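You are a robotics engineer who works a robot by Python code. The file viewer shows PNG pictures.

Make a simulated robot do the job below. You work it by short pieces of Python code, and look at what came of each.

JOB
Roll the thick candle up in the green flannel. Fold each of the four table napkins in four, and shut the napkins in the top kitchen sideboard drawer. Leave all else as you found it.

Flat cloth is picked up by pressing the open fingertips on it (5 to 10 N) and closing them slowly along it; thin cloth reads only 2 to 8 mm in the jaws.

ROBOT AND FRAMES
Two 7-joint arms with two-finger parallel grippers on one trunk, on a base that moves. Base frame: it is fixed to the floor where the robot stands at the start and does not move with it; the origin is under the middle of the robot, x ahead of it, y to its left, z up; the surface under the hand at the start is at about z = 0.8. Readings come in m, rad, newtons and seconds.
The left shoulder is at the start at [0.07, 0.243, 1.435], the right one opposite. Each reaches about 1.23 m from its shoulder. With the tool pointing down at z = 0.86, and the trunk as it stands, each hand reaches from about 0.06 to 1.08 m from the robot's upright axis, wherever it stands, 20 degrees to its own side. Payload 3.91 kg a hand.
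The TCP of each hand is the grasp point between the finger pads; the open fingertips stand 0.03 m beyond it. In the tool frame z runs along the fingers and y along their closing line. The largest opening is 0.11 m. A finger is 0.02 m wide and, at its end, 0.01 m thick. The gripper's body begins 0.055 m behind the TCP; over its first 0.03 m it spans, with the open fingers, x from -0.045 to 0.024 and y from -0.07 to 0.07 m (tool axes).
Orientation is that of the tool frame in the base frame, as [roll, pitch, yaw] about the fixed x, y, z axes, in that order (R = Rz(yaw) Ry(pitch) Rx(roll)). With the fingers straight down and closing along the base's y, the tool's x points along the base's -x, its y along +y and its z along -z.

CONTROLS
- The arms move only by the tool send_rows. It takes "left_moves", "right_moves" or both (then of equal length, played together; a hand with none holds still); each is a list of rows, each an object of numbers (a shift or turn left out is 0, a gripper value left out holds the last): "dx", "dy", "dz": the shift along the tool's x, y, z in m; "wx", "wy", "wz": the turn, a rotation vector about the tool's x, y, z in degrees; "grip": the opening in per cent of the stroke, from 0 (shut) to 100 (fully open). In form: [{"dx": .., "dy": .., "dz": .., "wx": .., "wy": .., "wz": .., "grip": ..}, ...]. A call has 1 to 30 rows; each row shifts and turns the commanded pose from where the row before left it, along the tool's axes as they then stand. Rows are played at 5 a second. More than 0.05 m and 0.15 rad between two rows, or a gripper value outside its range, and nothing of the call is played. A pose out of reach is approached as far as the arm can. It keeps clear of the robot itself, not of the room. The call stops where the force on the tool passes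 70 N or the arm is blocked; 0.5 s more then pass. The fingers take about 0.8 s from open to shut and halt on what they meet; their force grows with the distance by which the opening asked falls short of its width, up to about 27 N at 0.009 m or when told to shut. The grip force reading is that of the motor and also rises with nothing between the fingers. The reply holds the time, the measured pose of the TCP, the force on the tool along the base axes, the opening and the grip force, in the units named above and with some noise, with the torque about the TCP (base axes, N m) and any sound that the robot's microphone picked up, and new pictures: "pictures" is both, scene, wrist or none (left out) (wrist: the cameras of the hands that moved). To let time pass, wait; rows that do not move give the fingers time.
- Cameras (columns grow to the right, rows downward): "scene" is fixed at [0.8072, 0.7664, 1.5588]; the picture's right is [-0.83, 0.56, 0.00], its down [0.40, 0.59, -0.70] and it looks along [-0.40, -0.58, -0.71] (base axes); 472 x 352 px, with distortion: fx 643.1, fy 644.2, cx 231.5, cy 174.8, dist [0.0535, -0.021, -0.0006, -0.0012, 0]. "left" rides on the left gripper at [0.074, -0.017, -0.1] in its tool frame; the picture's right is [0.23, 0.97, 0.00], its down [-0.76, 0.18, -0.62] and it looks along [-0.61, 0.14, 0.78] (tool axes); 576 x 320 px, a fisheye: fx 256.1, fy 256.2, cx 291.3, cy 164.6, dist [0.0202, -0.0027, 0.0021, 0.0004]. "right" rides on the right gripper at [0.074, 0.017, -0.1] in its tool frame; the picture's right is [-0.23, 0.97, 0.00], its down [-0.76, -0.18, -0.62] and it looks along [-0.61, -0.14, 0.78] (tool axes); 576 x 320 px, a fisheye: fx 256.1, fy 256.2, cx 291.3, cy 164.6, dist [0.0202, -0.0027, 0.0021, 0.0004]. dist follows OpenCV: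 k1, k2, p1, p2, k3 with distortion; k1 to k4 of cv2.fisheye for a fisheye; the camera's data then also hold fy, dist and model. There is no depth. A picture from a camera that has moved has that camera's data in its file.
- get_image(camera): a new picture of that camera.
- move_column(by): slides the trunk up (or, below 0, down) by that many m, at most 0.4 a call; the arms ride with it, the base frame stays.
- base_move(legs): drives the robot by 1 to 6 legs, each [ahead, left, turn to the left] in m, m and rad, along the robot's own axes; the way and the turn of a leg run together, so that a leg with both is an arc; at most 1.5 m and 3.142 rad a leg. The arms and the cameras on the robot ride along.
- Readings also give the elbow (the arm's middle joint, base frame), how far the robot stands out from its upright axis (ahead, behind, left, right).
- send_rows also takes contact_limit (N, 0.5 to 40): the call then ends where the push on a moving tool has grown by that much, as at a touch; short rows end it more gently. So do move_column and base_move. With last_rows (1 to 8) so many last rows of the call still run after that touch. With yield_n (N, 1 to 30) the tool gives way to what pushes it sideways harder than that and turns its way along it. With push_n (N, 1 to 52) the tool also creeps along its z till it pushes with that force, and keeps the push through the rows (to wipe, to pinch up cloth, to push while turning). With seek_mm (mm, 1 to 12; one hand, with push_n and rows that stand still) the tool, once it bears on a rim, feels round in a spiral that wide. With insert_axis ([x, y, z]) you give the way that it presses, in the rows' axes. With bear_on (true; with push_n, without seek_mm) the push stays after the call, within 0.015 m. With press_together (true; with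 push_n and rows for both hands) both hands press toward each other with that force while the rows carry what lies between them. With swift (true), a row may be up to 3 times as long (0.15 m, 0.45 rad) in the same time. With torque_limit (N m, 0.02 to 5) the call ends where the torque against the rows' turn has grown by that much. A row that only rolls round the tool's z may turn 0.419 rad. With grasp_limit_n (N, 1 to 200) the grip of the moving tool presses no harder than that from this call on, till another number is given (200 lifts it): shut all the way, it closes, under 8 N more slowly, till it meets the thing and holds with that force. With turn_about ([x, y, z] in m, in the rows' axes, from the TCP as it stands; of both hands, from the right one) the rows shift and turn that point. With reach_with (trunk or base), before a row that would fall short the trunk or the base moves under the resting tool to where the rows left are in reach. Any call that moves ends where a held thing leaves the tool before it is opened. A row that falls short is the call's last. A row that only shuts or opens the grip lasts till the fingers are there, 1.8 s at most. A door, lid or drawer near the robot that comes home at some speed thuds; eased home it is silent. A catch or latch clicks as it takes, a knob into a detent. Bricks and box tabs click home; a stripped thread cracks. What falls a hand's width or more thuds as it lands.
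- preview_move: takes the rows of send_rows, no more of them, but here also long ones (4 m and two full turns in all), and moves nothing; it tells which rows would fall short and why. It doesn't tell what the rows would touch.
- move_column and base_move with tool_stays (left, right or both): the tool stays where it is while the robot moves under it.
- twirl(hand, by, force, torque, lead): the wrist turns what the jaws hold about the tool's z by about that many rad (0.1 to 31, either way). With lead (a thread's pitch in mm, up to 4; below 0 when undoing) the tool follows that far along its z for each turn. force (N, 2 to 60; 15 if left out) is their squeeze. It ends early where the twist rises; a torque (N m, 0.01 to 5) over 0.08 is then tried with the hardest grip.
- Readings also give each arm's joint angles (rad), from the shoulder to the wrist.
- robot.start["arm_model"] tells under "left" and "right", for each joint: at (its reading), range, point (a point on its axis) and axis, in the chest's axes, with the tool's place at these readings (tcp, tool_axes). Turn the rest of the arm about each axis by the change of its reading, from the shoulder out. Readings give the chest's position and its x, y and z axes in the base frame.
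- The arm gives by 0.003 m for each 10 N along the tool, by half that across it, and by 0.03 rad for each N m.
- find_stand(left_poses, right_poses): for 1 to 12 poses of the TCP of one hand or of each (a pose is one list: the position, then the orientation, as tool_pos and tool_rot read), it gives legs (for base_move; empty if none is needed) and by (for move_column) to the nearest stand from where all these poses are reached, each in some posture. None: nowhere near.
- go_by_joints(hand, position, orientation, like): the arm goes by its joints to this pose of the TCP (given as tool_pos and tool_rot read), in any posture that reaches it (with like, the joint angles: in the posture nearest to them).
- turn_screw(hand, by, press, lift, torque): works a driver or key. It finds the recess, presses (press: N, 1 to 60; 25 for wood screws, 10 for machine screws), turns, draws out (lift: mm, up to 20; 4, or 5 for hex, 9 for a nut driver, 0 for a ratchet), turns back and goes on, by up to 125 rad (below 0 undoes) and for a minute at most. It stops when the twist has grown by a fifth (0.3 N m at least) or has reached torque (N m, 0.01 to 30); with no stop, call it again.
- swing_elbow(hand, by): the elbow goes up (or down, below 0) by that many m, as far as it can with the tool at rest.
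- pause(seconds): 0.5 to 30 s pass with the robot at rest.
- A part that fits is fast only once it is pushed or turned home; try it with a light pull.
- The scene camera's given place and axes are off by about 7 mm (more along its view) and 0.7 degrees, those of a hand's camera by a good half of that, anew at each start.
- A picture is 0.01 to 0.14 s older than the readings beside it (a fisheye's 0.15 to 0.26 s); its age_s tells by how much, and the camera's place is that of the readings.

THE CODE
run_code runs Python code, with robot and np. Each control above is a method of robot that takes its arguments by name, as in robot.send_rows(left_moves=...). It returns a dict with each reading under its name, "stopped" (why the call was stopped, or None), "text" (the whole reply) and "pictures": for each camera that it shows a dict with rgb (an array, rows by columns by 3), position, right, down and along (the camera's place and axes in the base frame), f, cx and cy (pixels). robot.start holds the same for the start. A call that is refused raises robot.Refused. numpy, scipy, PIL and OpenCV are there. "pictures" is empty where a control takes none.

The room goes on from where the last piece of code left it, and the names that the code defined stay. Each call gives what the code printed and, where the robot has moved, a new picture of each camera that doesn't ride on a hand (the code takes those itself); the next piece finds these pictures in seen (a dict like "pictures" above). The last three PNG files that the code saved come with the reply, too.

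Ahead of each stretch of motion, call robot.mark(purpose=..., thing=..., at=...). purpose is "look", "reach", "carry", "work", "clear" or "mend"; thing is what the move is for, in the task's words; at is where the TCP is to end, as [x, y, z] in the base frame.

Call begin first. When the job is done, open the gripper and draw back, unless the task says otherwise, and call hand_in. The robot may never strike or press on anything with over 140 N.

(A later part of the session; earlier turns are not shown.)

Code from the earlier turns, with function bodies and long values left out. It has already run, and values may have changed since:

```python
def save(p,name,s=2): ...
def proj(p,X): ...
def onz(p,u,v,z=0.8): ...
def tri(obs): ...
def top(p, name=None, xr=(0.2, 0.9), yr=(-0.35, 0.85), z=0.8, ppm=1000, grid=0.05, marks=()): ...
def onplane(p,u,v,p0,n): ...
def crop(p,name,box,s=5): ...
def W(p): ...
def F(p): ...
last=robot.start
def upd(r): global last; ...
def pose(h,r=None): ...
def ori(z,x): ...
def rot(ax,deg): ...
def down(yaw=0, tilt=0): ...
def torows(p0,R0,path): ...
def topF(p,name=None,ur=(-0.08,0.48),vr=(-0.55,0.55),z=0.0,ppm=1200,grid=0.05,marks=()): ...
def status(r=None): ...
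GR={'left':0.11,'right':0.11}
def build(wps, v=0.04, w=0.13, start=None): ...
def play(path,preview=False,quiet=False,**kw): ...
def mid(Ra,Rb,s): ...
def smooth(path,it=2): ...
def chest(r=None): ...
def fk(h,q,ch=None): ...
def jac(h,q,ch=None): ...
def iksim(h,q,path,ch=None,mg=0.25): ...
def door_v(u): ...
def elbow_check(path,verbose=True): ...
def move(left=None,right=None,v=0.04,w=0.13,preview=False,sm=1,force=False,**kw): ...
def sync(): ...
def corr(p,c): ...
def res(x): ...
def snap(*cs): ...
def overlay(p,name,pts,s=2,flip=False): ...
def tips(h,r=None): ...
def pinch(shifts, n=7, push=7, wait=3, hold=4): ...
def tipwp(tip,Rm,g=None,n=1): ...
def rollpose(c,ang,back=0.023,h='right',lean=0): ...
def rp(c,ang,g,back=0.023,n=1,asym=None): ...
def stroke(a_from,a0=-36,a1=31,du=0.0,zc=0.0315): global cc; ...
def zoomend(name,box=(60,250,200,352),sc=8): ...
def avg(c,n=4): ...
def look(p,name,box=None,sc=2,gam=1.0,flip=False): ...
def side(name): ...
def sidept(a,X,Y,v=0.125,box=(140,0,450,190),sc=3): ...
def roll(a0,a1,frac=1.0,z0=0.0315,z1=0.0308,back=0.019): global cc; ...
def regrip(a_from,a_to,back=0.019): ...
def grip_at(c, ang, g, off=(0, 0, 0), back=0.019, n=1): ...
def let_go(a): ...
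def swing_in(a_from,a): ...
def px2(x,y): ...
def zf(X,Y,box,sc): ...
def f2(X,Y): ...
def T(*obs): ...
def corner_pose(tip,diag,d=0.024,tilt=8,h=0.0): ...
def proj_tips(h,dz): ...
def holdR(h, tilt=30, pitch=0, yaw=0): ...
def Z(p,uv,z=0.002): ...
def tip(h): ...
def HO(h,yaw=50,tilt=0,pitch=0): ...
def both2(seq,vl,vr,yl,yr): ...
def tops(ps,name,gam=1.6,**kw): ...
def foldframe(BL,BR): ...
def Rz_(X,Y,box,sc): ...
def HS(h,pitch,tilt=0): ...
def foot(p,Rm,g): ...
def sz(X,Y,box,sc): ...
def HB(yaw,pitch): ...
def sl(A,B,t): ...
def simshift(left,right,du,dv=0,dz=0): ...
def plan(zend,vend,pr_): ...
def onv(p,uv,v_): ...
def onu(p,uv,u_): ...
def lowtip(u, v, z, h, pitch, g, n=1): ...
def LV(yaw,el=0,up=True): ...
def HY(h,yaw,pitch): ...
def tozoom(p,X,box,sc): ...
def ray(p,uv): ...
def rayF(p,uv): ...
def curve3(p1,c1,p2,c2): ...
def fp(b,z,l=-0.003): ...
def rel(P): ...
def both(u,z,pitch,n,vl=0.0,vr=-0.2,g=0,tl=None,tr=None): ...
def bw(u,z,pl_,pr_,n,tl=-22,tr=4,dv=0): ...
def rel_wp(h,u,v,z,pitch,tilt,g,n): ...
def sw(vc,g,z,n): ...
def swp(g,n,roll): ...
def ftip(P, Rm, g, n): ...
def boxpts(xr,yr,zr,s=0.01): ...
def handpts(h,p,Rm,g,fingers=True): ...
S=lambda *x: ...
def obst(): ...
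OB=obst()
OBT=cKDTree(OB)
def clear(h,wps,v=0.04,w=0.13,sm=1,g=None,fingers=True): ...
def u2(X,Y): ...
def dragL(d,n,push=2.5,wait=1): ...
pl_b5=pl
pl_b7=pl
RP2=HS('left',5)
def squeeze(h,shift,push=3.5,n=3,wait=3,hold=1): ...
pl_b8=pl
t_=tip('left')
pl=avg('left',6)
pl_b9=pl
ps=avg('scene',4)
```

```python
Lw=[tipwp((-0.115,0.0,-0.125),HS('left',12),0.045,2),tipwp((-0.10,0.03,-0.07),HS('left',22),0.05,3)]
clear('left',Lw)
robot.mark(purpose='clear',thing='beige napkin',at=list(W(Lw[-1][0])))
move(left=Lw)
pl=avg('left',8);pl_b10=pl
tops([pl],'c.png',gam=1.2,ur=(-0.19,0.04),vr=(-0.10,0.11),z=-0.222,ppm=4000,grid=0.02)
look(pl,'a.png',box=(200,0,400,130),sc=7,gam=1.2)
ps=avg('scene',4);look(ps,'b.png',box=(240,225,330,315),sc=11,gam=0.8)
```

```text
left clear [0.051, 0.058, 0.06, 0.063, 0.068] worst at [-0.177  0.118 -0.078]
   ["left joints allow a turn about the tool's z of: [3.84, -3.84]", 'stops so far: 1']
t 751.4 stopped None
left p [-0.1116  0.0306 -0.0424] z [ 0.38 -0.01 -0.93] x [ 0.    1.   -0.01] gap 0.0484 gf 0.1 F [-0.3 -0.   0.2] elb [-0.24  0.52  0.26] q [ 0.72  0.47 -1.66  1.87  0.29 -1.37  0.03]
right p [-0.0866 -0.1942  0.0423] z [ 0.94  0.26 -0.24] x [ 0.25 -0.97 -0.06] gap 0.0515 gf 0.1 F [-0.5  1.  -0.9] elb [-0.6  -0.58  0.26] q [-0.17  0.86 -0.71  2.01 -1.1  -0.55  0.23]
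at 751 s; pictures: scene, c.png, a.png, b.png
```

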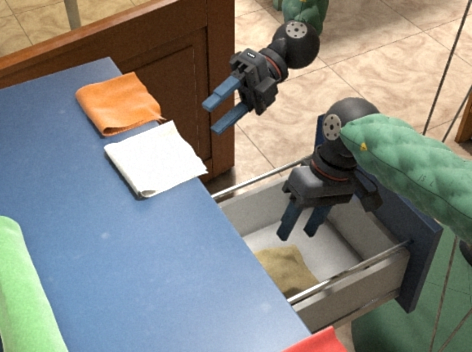

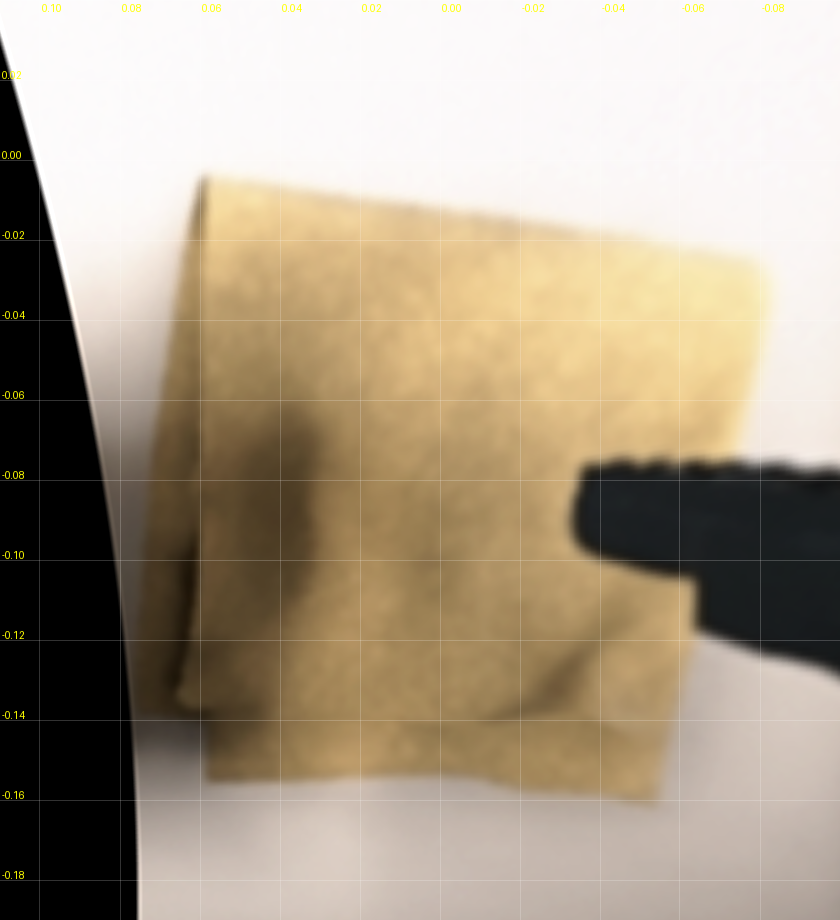

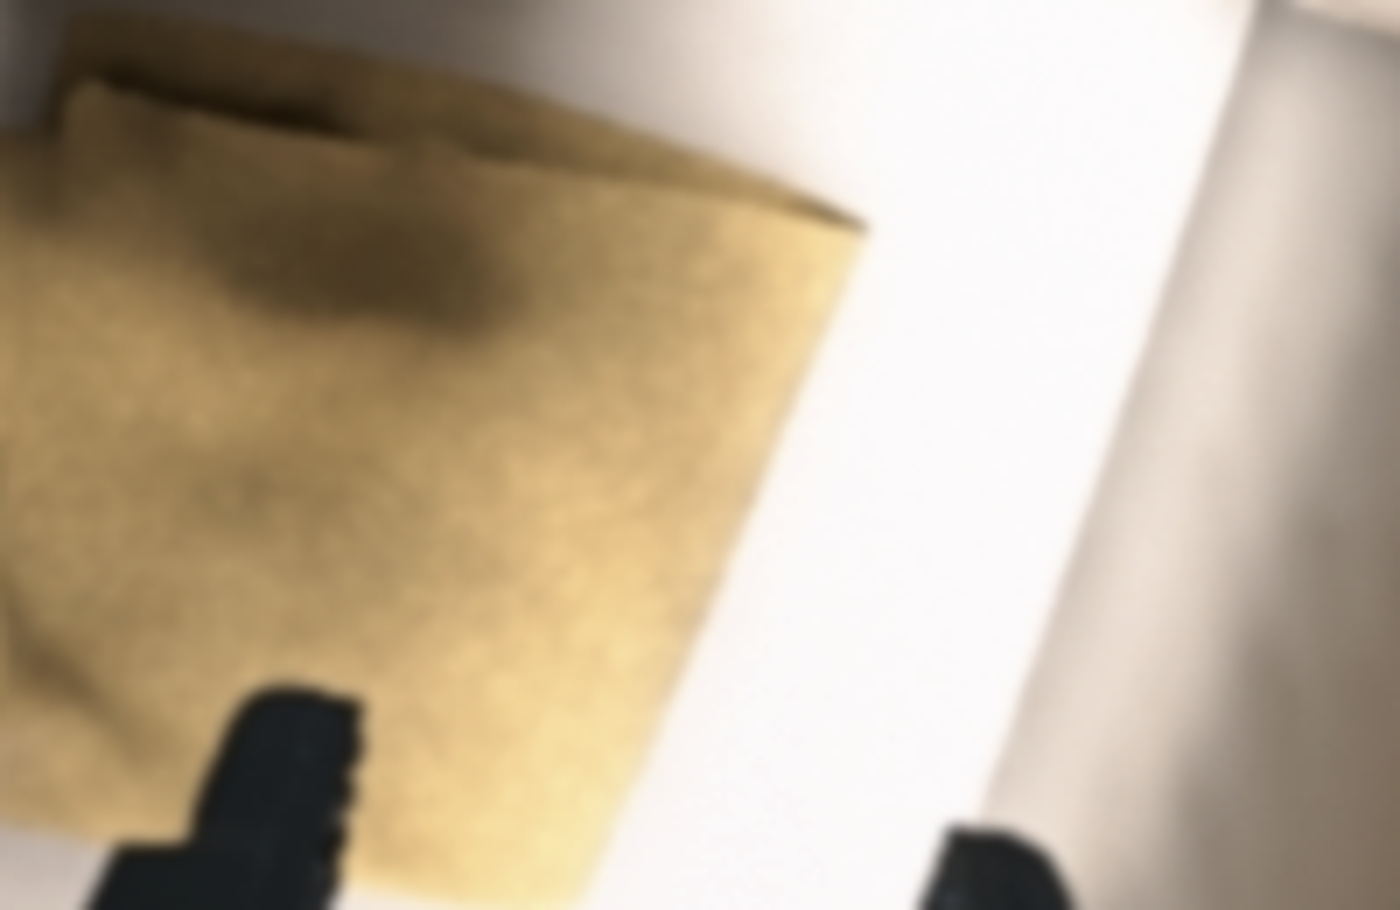

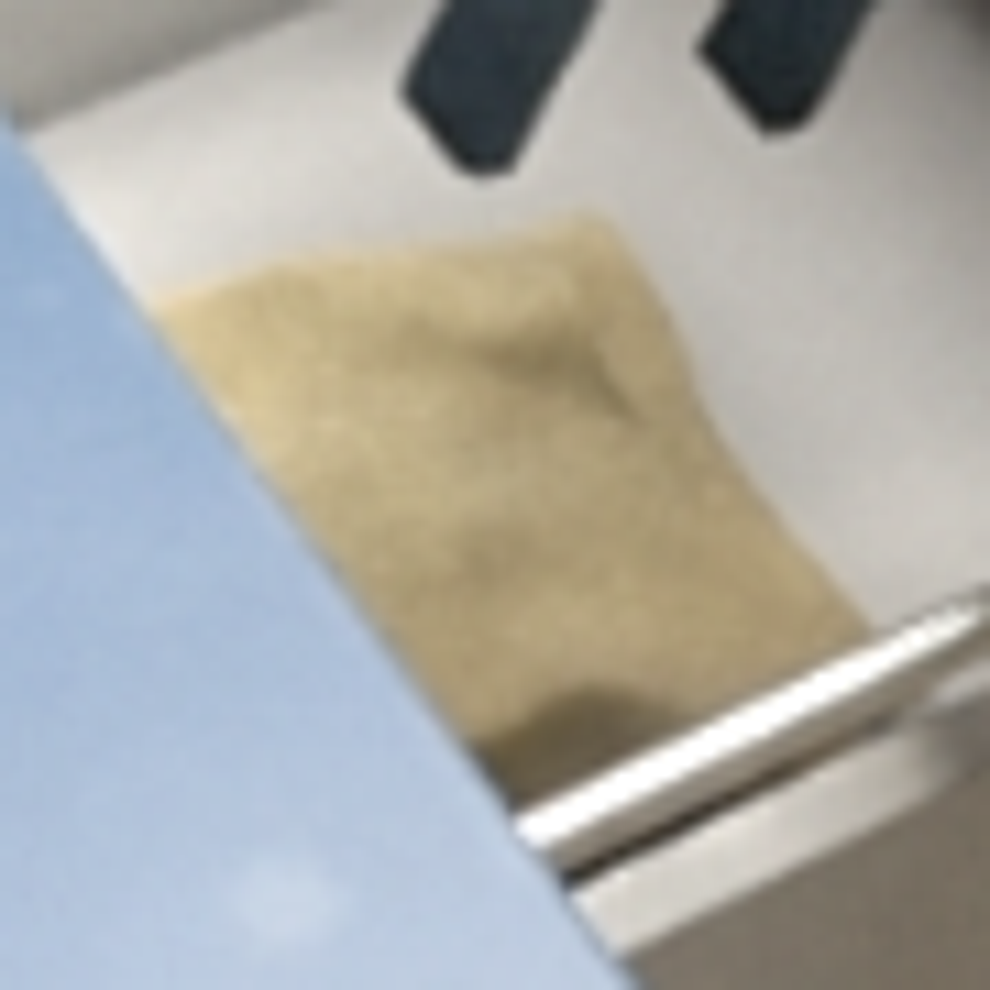

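```python
pr=avg('right',8);ps=avg('scene',8)
print(F(pr['position']))
look(pr,'a.png',box=(240,0,380,160),sc=7,gam=1.8)
look(ps,'b.png',box=(65,60,220,205),sc=7,gam=2.2)
tops([ps],'c.png',gam=2.0,ur=(-0.06,0.18),vr=(-0.46,-0.07),z=0.004,ppm=3000,grid=0.02)
```

```text
[-0.1645 -0.2903  0.0458]
at 751 s; pictures: a.png, b.png, c.png
```

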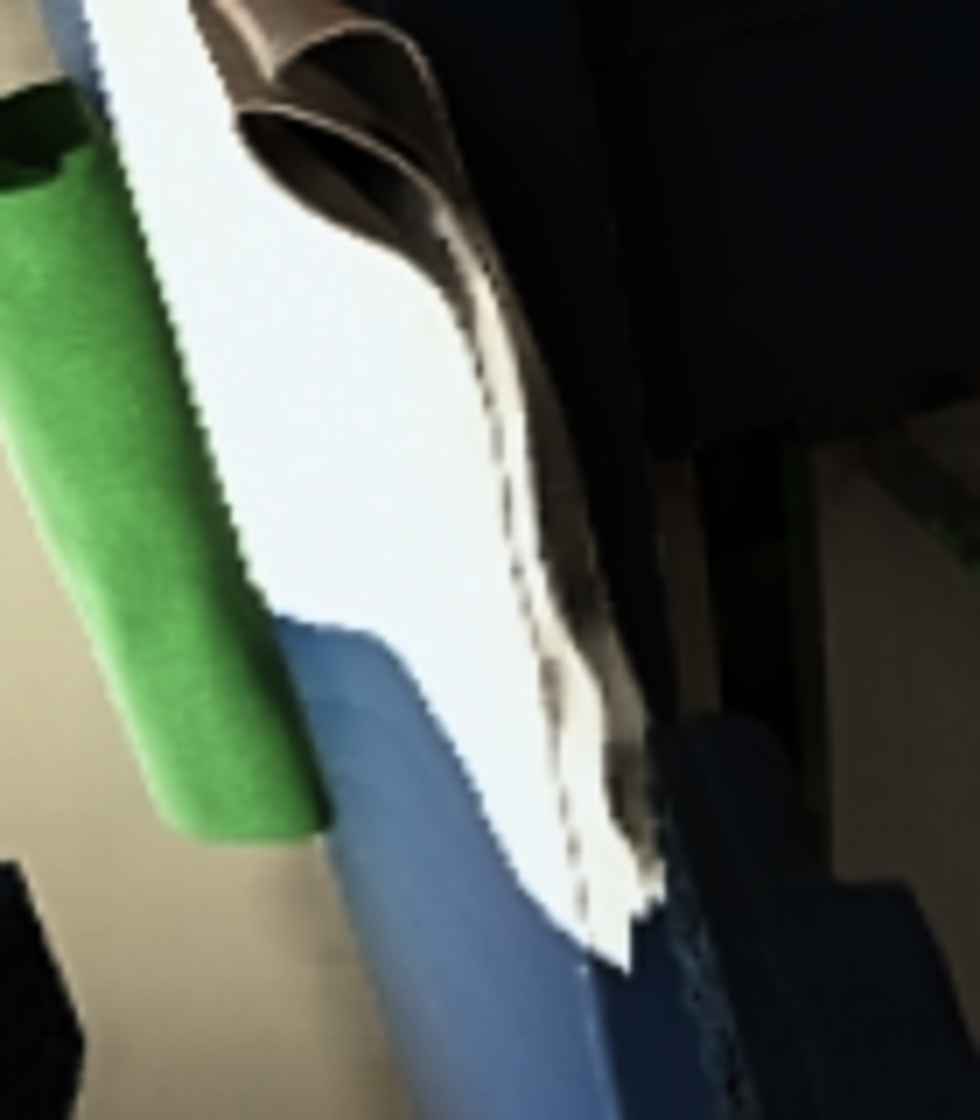

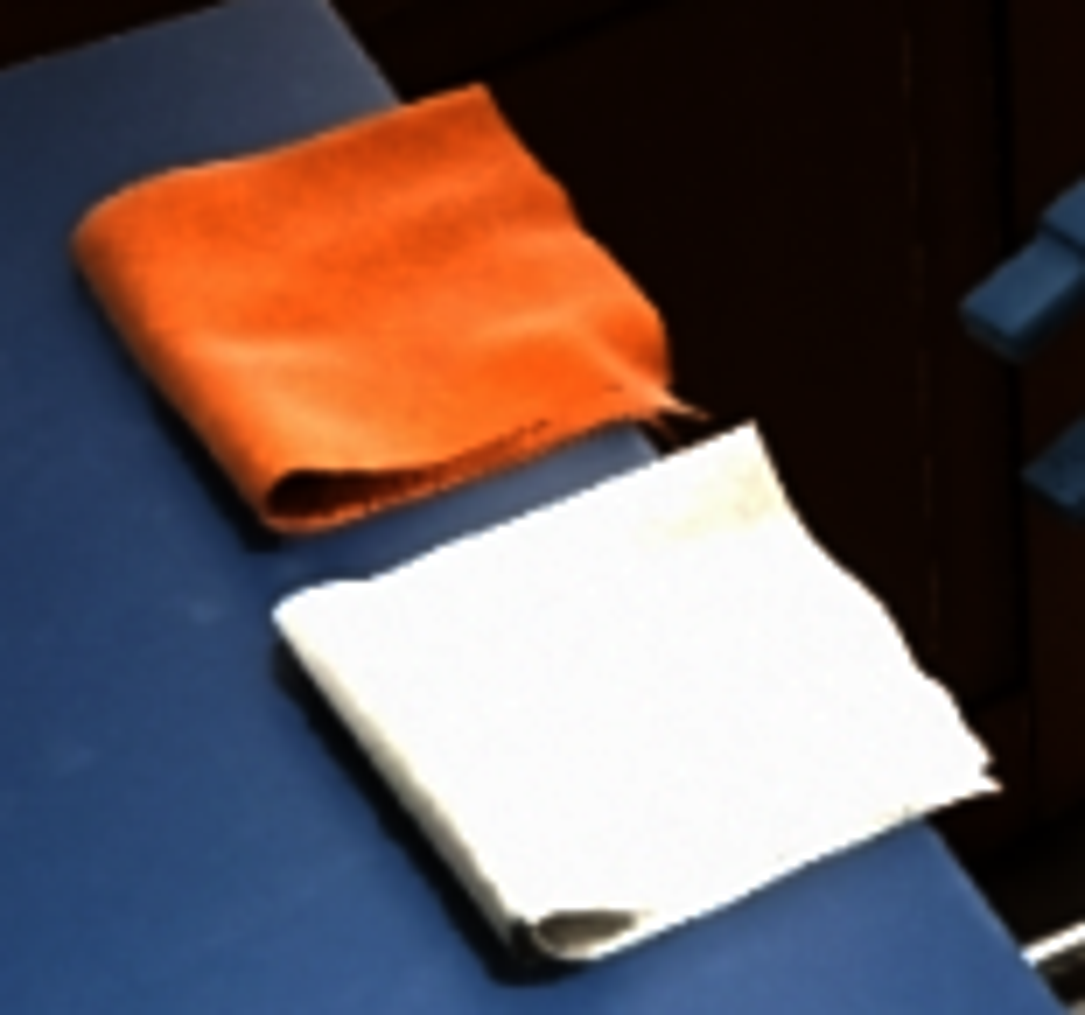

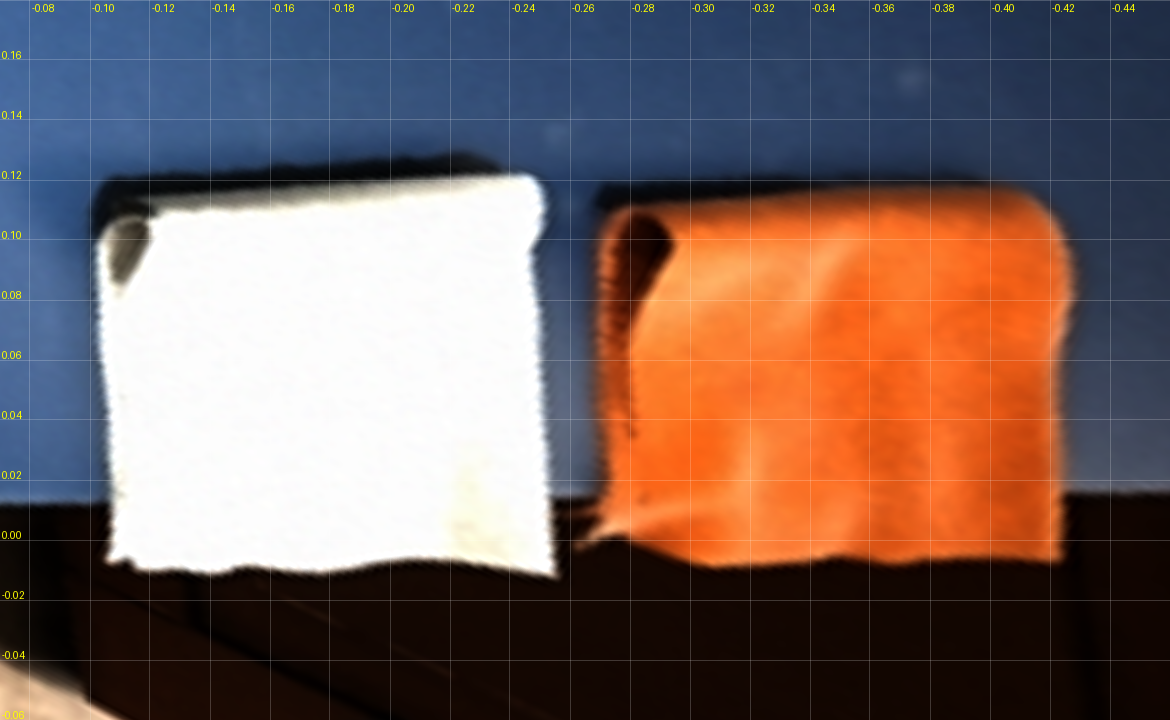

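```python
vw=-0.179;facew=0.0075
for tl in (8,11,14):
    Rw=[rel_wp('right',-0.03,vw,-0.012,82,tl,0.048,3),rel_wp('right',facew-0.006,vw,-0.024,87,tl,0.046,3)]
    clear('right',Rw,fingers=False)
vr_=0.293
Lr=[tipwp((-0.09,0.08,-0.005),HS('left',32),0.05,3),tipwp((-0.075,0.20,0.03),HS('left',55),0.05,4),lowtip(-0.055,vr_,0.0,'left',78,0.05,4)]
clear('left',Lr)
Rw=[rel_wp('right',-0.035,vw,-0.012,82,11,0.048,5),rel_wp('right',-0.022,vw,-0.022,86,11,0.046,6)]
move(left=Lr,right=Rw,preview=True)
```

```text
right clear [0.056, 0.046, 0.032, 0.025, 0.023, 0.02] worst at [-0.092 -0.13  -0.078]
right clear [0.056, 0.05, 0.039, 0.034, 0.028, 0.024] worst at [-0.092 -0.13  -0.078]
right clear [0.057, 0.053, 0.044, 0.037, 0.032, 0.029] worst at [-0.092 -0.13  -0.078]
left clear [0.063, 0.056, 0.056, 0.06, 0.066, 0.076, 0.08, 0.073, 0.072, 0.067, 0.059] worst at [-0.122  0.118 -0.078]
   left elbow clearance 0.15 at [-0.35  0.7   0.35] end [-0.35  0.7   0.35] minz 0.27 q_end [ 0.65  0.91 -1.77  1.96 -0.9  -1.33  0.49] least margin j4 0.41
   right elbow clearance 0.26 at [-0.6  -0.57  0.25] end [-0.59 -0.52  0.21] minz 0.21 q_end [-0.13  0.71 -0.71  1.81 -1.51 -0.59  0.5 ] least margin j4 0.54
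15 rows: every row is in reach
at 751 s; pictures: scene
```

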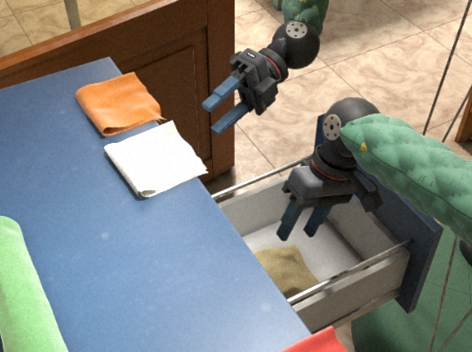

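```python
Rw=[rel_wp('right',-0.035,vw,-0.012,82,10,0.048,5),rel_wp('right',-0.018,vw,-0.023,86,9,0.046,6)]
robot.mark(purpose='reach',thing='white napkin (right hand), red napkin (left hand)',at=list(W(Rw[-1][0])))
move(left=Lr,right=Rw)
pr=avg('right',5);pl=avg('left',5)
look(pr,'a.png',box=(200,0,400,190),sc=6,gam=1.2)
look(pl,'b.png',box=(200,0,400,190),sc=6,gam=0.7)
pr_w1=pr;pl_r1=pl
```

```text
["left joints allow a turn about the tool's z of: [3.84, -4.887]", "right joints allow a turn about the tool's z of: [2.443, -3.491]", 'stops so far: 1']
t 755.6 stopped None
left p [-0.0797  0.2927  0.0314] z [ 0.98  0.   -0.21] x [-0.  1.  0.] gap 0.0484 gf 0.1 F [0.7 0.9 1.4] elb [-0.35  0.71  0.34] q [ 0.66  0.9  -1.8   1.98 -0.9  -1.36  0.48]
right p [-0.0456 -0.1836  0.0025] z [ 0.99  0.16 -0.07] x [ 0.16 -0.99 -0.01] gap 0.0453 gf 0.1 F [-0.7  1.  -1.3] elb [-0.59 -0.51  0.21] q [-0.14  0.7  -0.7   1.82 -1.5  -0.61  0.49]
at 756 s; pictures: scene, a.png, b.png
```

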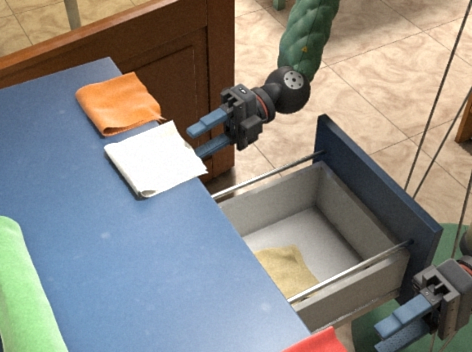

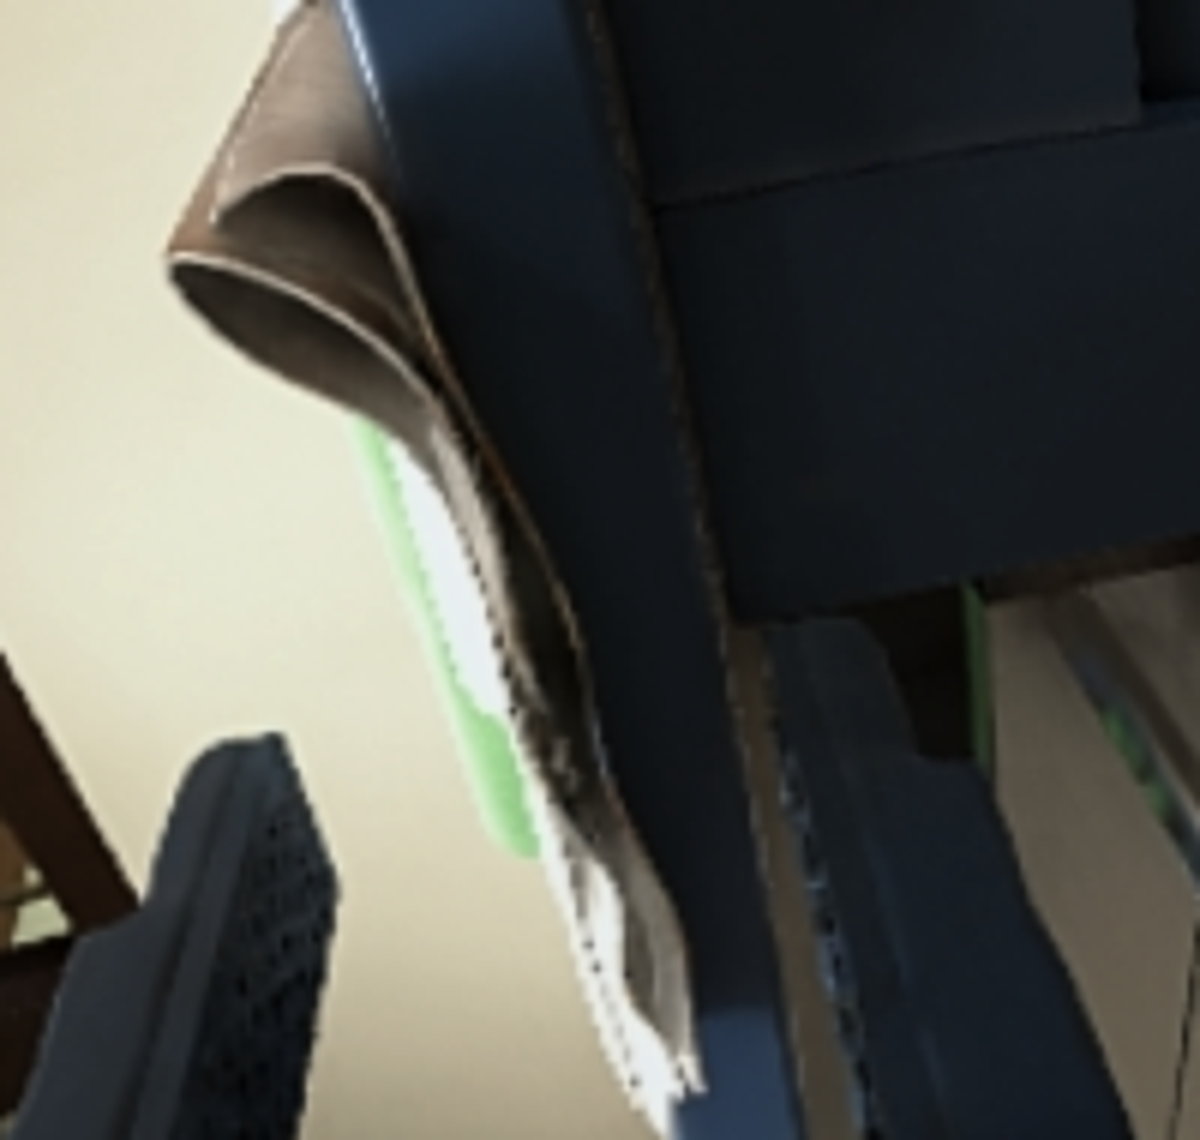

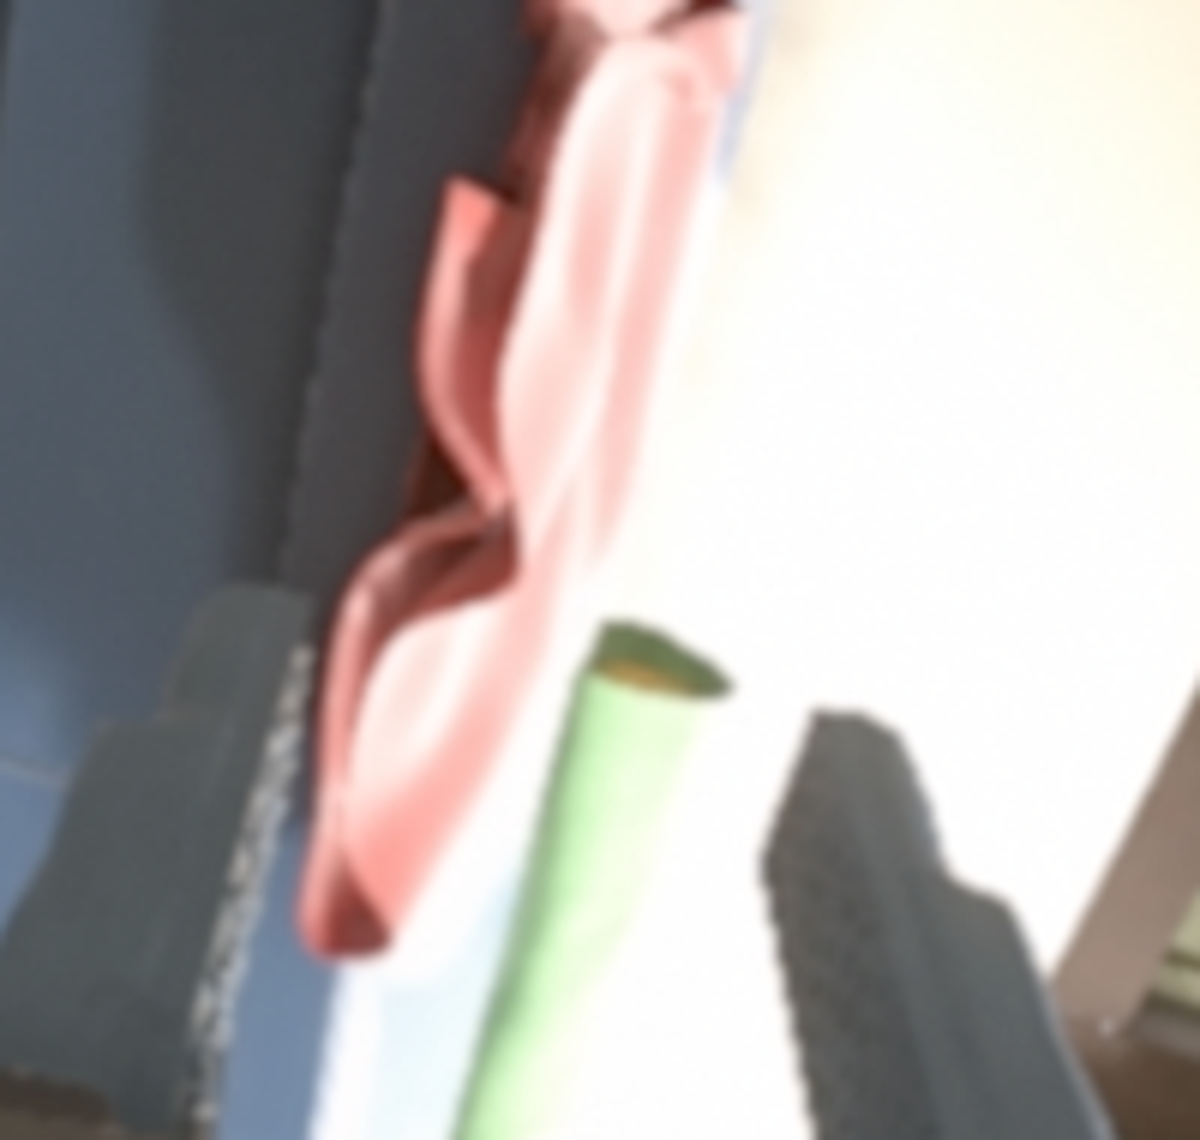

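```python
b_=(200,0,400,190);bs=(65,60,220,205)
X=T((pr_w1,sz(168,262,b_,6)),(ps,sz(757,420,bs,7)))
print('lower corner',onv(pr_w1,sz(215,222,b_,6),X[1]).round(4),onv(pr_w1,sz(215,222,b_,6),X[1]+0.003).round(4))
T((pr_w1,sz(668,1140,b_,6)),(ps,sz(1000,787,bs,7)))
T((pr_w1,sz(705,1090,b_,6)),(ps,sz(992,762,bs,7)))
for xy in [(480,600),(520,720),(540,560),(590,700),(630,820),(560,850)]:
    print(xy,onu(pr_w1,sz(*xy,b_,6),-0.014).round(4))
```

```text
[-0.0054 -0.2337  0.0221] [[np.float64(-1.6), np.float64(-0.7)], [np.float64(0.2), np.float64(0.5)]]
lower corner [-0.0003 -0.2337  0.0175] [ 0.0102 -0.2307  0.0195]
[-0.0088 -0.1066  0.0027] [[np.float64(-0.6), np.float64(-1.2)], [np.float64(0.6), np.float64(0.2)]]
[-0.0135 -0.1212 -0.0039] [[np.float64(-0.5), np.float64(-1.0)], [np.float64(0.5), np.float64(0.1)]]
(480, 600) [-0.014  -0.197   0.0043]
(520, 720) [-0.014  -0.1826  0.0042]
(540, 560) [-0.014  -0.1995 -0.0019]
(590, 700) [-0.014  -0.1829 -0.0028]
(630, 820) [-0.014  -0.1668 -0.0035]
(560, 850) [-0.014  -0.165   0.0043]
at 756 s; pictures: none, as the robot has not moved
```

```python
tl=9
G1=[rel_wp('right',0.002,vw,-0.021,87,tl,0.044,3),rel_wp('right',0.0028,vw,-0.010,86,tl,0.030,3),rel_wp('right',0.004,vw,-0.001,83,tl,0.013,3),rel_wp('right',0.005,vw,0.002,82,tl,0.0,3)]
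robot.mark(purpose='reach',thing='white napkin',at=list(W(G1[-1][0])))
move(right=G1,contact_limit=10)
pr=avg('right',4);look(pr,'a.png',box=(200,0,400,190),sc=6,gam=1.0);pr_w2=pr
```

```text
["right joints allow a turn about the tool's z of: [5.934, -3.491]", 'stops so far: 1']
t 758.5 stopped None
left p [-0.0788  0.2929  0.0311] z [ 0.98  0.   -0.21] x [-0.  1.  0.] gap 0.0484 gf 0.0 F [0.8 0.8 1.2] elb [-0.35  0.71  0.34] q [ 0.66  0.9  -1.8   1.98 -0.9  -1.36  0.48]
right p [-0.0247 -0.184   0.0067] z [ 0.98  0.15 -0.13] x [ 0.15 -0.99 -0.02] gap 0.0033 gf 27.3 F [-0.1  1.6  0.4] elb [-0.58 -0.51  0.2 ] q [-0.11  0.69 -0.68  1.83 -1.31 -0.57  0.33]
at 758 s; pictures: scene, a.png
```

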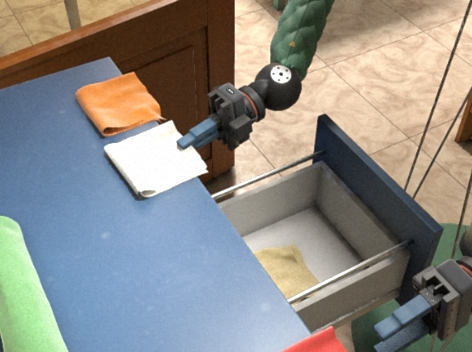

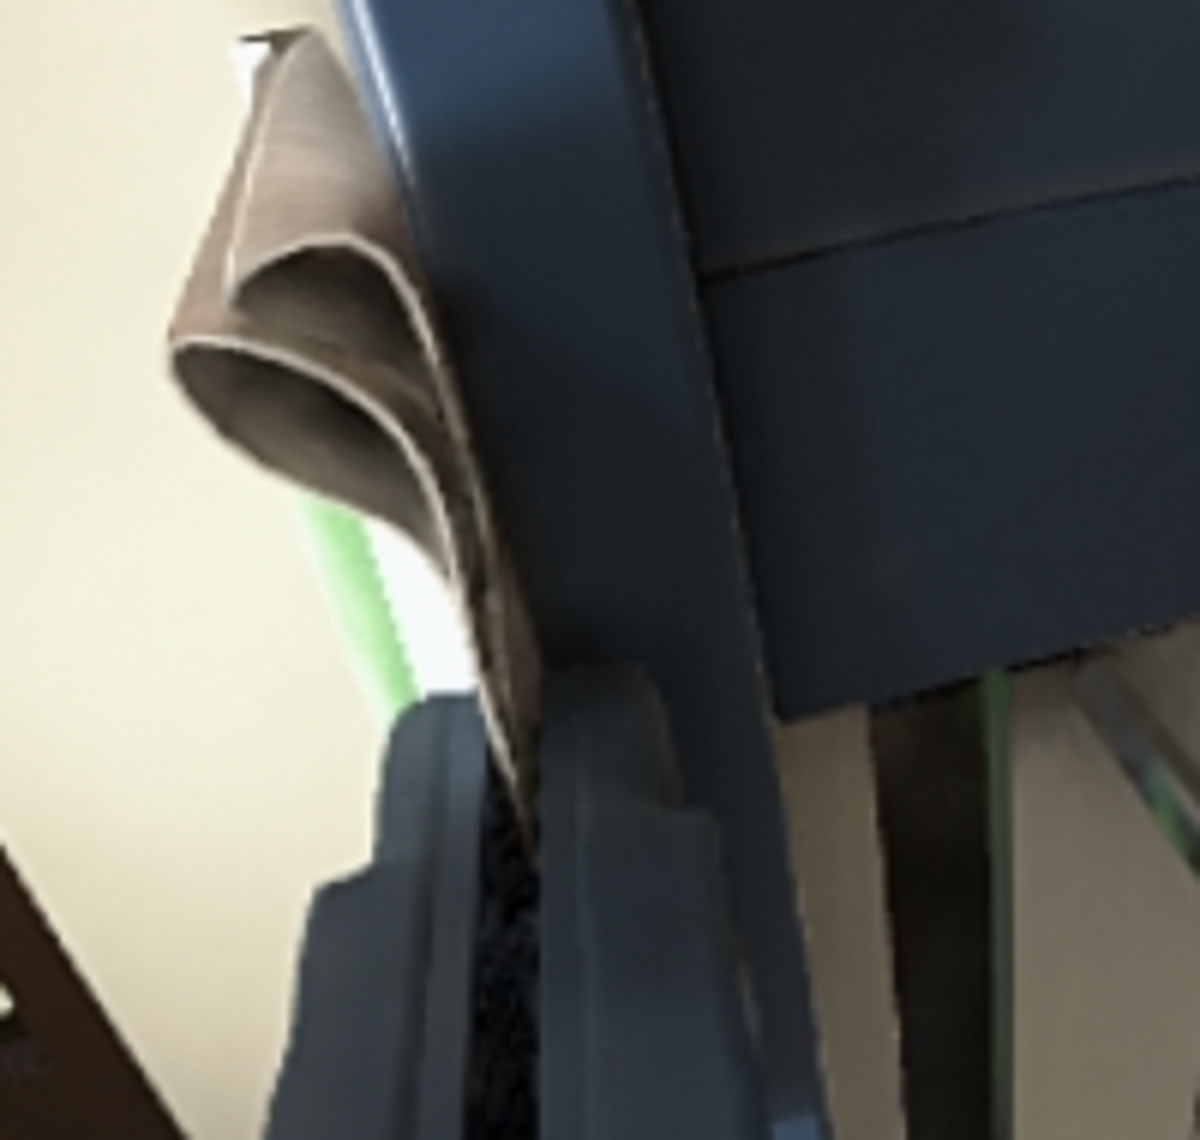

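```python
def armclear(h,wps,sm=1):
    path=smooth(build({h:wps},0.04,0.13),sm)[h];o=iksim(h,last[h+'_joint angles'],path);out=[]
    for (p,Rm,g),(q,E) in zip(path,o):
        wc=p-0.19*Rm[:,2];t=np.linspace(0.12,1,30)[:,None];P=wc+(E-wc)*t
        d,i=OBT.query(P);c=d-(0.045+0.02*np.minimum(1,t[:,0]*2));k=c.argmin();out.append((c[k],OB[i[k]]))
    print(h,'forearm',[round(float(x[0]),3) for x in out],'worst',min(out,key=lambda x:x[0])[1].round(3))
vd=0.006
C1=[tipwp((0.006,vw,0.04),HS('right',72,9),None,3),tipwp((-0.015,-0.165,0.09),HS('right',56,7),None,3),tipwp((-0.06,-0.09,0.09),HS('right',42,3),None,3),tipwp((-0.068,vd,0.03),HS('right',34,0),None,4)]
C2=[tipwp((-0.052,vd,-0.06),HS('right',36),None,3),tipwp((-0.036,vd,-0.108),HS('right',39),None,3),tipwp((-0.05,vd,-0.15),HS('right',37),None,3),tipwp((-0.08,vd,-0.178),HS('right',31),None,3),tipwp((-0.095,vd,-0.2),HS('right',26),None,2)]
clear('right',C1+C2,fingers=False);armclear('right',C1+C2)
move(right=C1+C2,preview=True)
```

```text
right clear [0.046, 0.063, 0.083, 0.107, 0.126, 0.147, 0.165, 0.164, 0.16, 0.152, 0.143, 0.134, 0.124, 0.111, 0.096, 0.073, 0.057, 0.046, 0.041, 0.041, 0.033, 0.03, 0.03, 0.03, 0.028, 0.025, 0.024] worst at [-0.268  0.01  -0.022]
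right forearm [0.082, 0.102, 0.124, 0.15, 0.179, 0.201, 0.211, 0.216, 0.215, 0.204, 0.188, 0.172, 0.155, 0.137, 0.117, 0.099, 0.083, 0.07, 0.057, 0.046, 0.036, 0.027, 0.021, 0.016, 0.011, 0.006, 0.002] worst [-0.268 -0.081 -0.022]
   right elbow clearance 0.22 at [-0.49 -0.58  0.27] end [-0.46 -0.39  0.15] minz 0.15 q_end [ 0.18  0.45 -1.09  1.64 -0.04 -1.12 -0.41] least margin j4 0.30
27 rows: every row is in reach
at 758 s; pictures: scene
```

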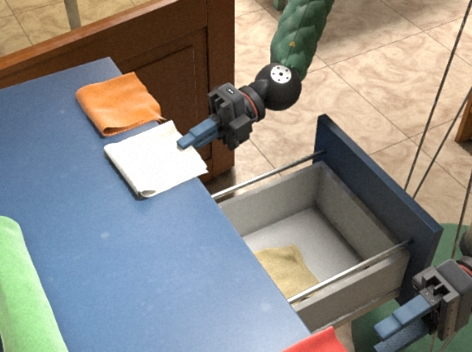

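```python
robot.mark(purpose='carry',thing='white napkin into the top drawer',at=list(W(C2[-1][0])))
move(right=C1)
pr=avg('right',4);ps=avg('scene',3);look(pr,'a.png',sc=2,gam=1.0);pr_w3=pr
look(ps,'b.png',box=(150,60,450,340),sc=4,gam=1.2)
clear('right',C2,fingers=False);armclear('right',C2)
```

```text
["right joints allow a turn about the tool's z of: [2.269, -3.84]", 'stops so far: 1']
t 762.2 stopped None
left p [-0.0787  0.2938  0.0308] z [ 0.98  0.   -0.21] x [-0.  1.  0.] gap 0.0484 gf 0.0 F [0.7 1.  1.1] elb [-0.35  0.71  0.34] q [ 0.66  0.9  -1.8   1.98 -0.9  -1.36  0.48]
right p [-0.0847  0.0058  0.0553] z [ 0.56  0.01 -0.83] x [ 0. -1. -0.] gap 0.0033 gf 27.0 F [-0.2  0.9 -0.3] elb [-0.43 -0.44  0.18] q [ 0.25  0.56 -1.03  2.09 -0.04 -1.44 -0.45]
right clear [0.112, 0.096, 0.073, 0.057, 0.046, 0.041, 0.041, 0.033, 0.03, 0.03, 0.03, 0.028, 0.025, 0.024] worst at [-0.268  0.01  -0.022]
right forearm [0.139, 0.119, 0.1, 0.084, 0.071, 0.058, 0.047, 0.037, 0.028, 0.022, 0.017, 0.012, 0.007, 0.003] worst [-0.268 -0.081 -0.022]
at 763 s; pictures: scene, a.png, b.png
```

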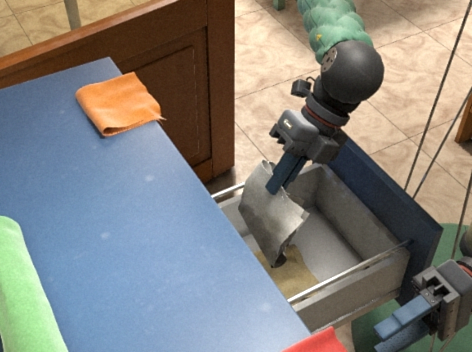

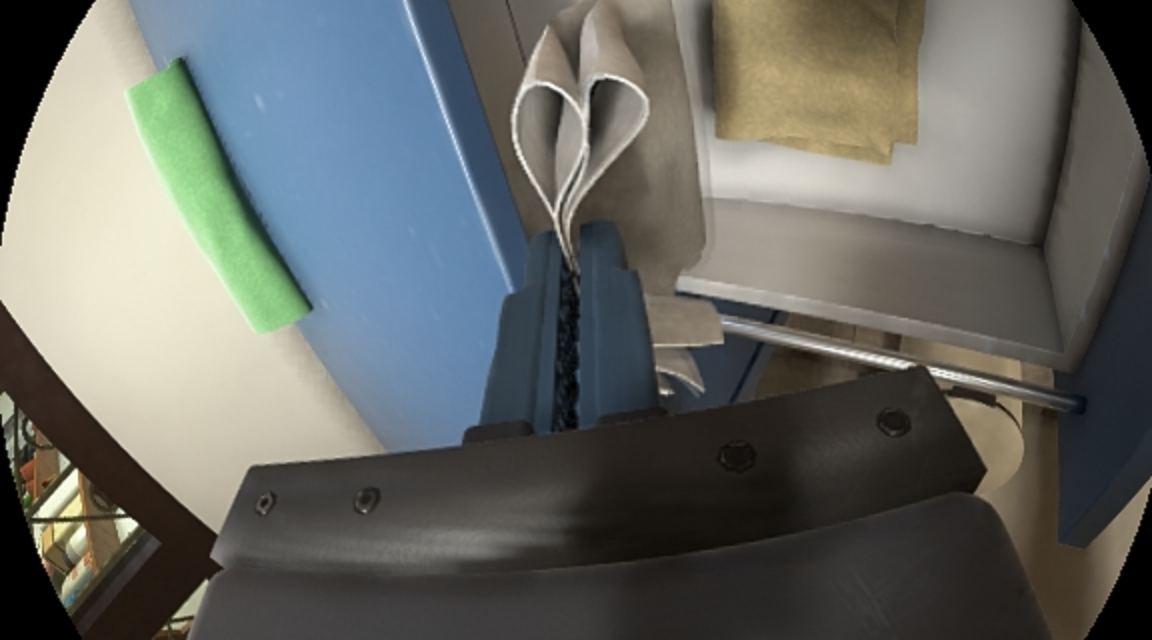

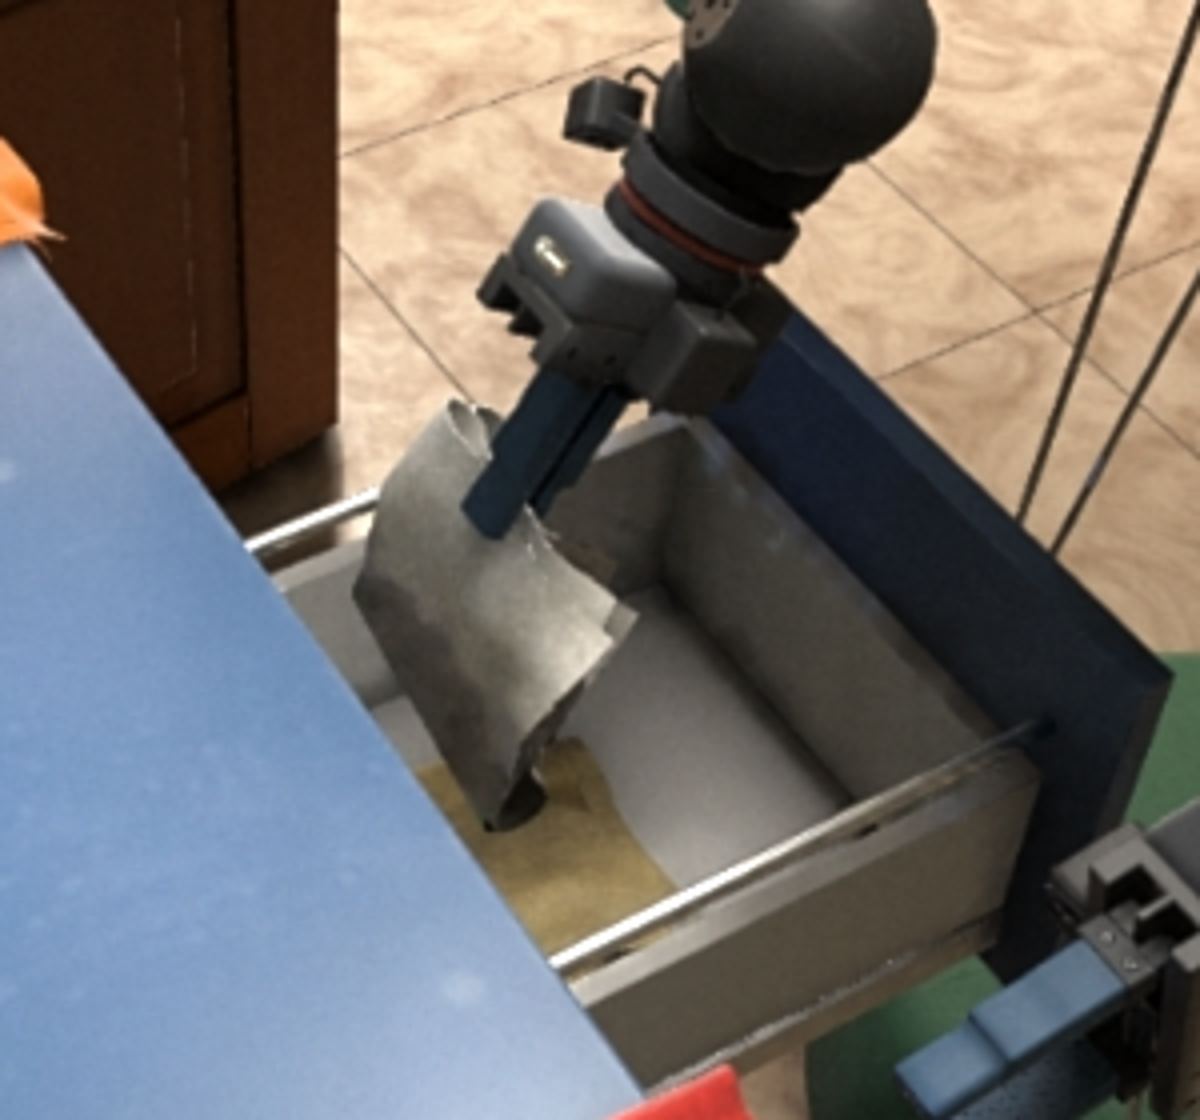

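```python
upd(robot.swing_elbow(hand='right',by=0.11));sync();status()
clear('right',C2,fingers=False);armclear('right',C2)
move(right=C2,preview=True)
```

```text
t 764.5 stopped None
left p [-0.0785  0.2935  0.0306] z [ 0.98  0.   -0.21] x [-0.  1.  0.] gap 0.0484 gf 0.0 F [0.7 1.1 1.3] elb [-0.35  0.71  0.34] q [ 0.66  0.9  -1.8   1.98 -0.9  -1.36  0.48]
right p [-0.0843  0.0054  0.055 ] z [ 0.56  0.   -0.83] x [ 0. -1. -0.] gap 0.0033 gf 27.1 F [-0.1  0.9 -0.6] elb [-0.27 -0.49  0.29] q [ 0.7   0.66 -1.55  2.09  0.11 -1.43 -0.04]
right clear [0.112, 0.096, 0.073, 0.057, 0.046, 0.041, 0.041, 0.033, 0.03, 0.03, 0.03, 0.028, 0.025, 0.024] worst at [-0.268  0.01  -0.022]
right forearm [0.177, 0.15, 0.127, 0.11, 0.096, 0.084, 0.073, 0.062, 0.053, 0.047, 0.041, 0.036, 0.032, 0.029] worst [-0.268 -0.051 -0.022]
   right elbow clearance 0.28 at [-0.28 -0.48  0.28] end [-0.3  -0.43  0.22] minz 0.22 q_end [ 0.56  0.53 -1.62  1.65  0.09 -1.11  0.  ] least margin j4 0.50
14 rows: every row is in reach
at 765 s; pictures: scene
```

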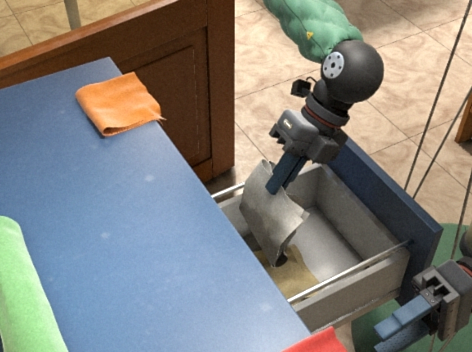

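```python
T((pr_w3,u2(690,272)),(ps,sz(505,828,(150,60,450,340),4)))
move(right=C2[:4])
pr=avg('right',4);ps=avg('scene',3);look(pr,'a.png',sc=2,gam=1.0);pr_w4=pr
look(ps,'b.png',box=(190,100,450,340),sc=4,gam=1.0)
```

```text
[-0.0412  0.0767 -0.0629] [[np.float64(-6.6), np.float64(-4.9)], [np.float64(5.4), np.float64(0.4)]]
   ["right joints allow a turn about the tool's z of: [3.665, -3.84]", 'stops so far: 1']
t 767.5 stopped None
left p [-0.0786  0.2935  0.0312] z [ 0.98  0.   -0.21] x [-0.  1.  0.] gap 0.0484 gf 0.1 F [0.7 1.1 1.1] elb [-0.35  0.71  0.34] q [ 0.66  0.9  -1.8   1.98 -0.9  -1.36  0.48]
right p [-0.0956  0.0066 -0.1518] z [ 0.51 -0.   -0.86] x [-0. -1.  0.] gap 0.0033 gf 26.4 F [-0.5  0.8 -0.5] elb [-0.31 -0.43  0.23] q [ 0.56  0.55 -1.62  1.7  -0.01 -1.14  0.04]
at 768 s; pictures: scene, a.png, b.png
```

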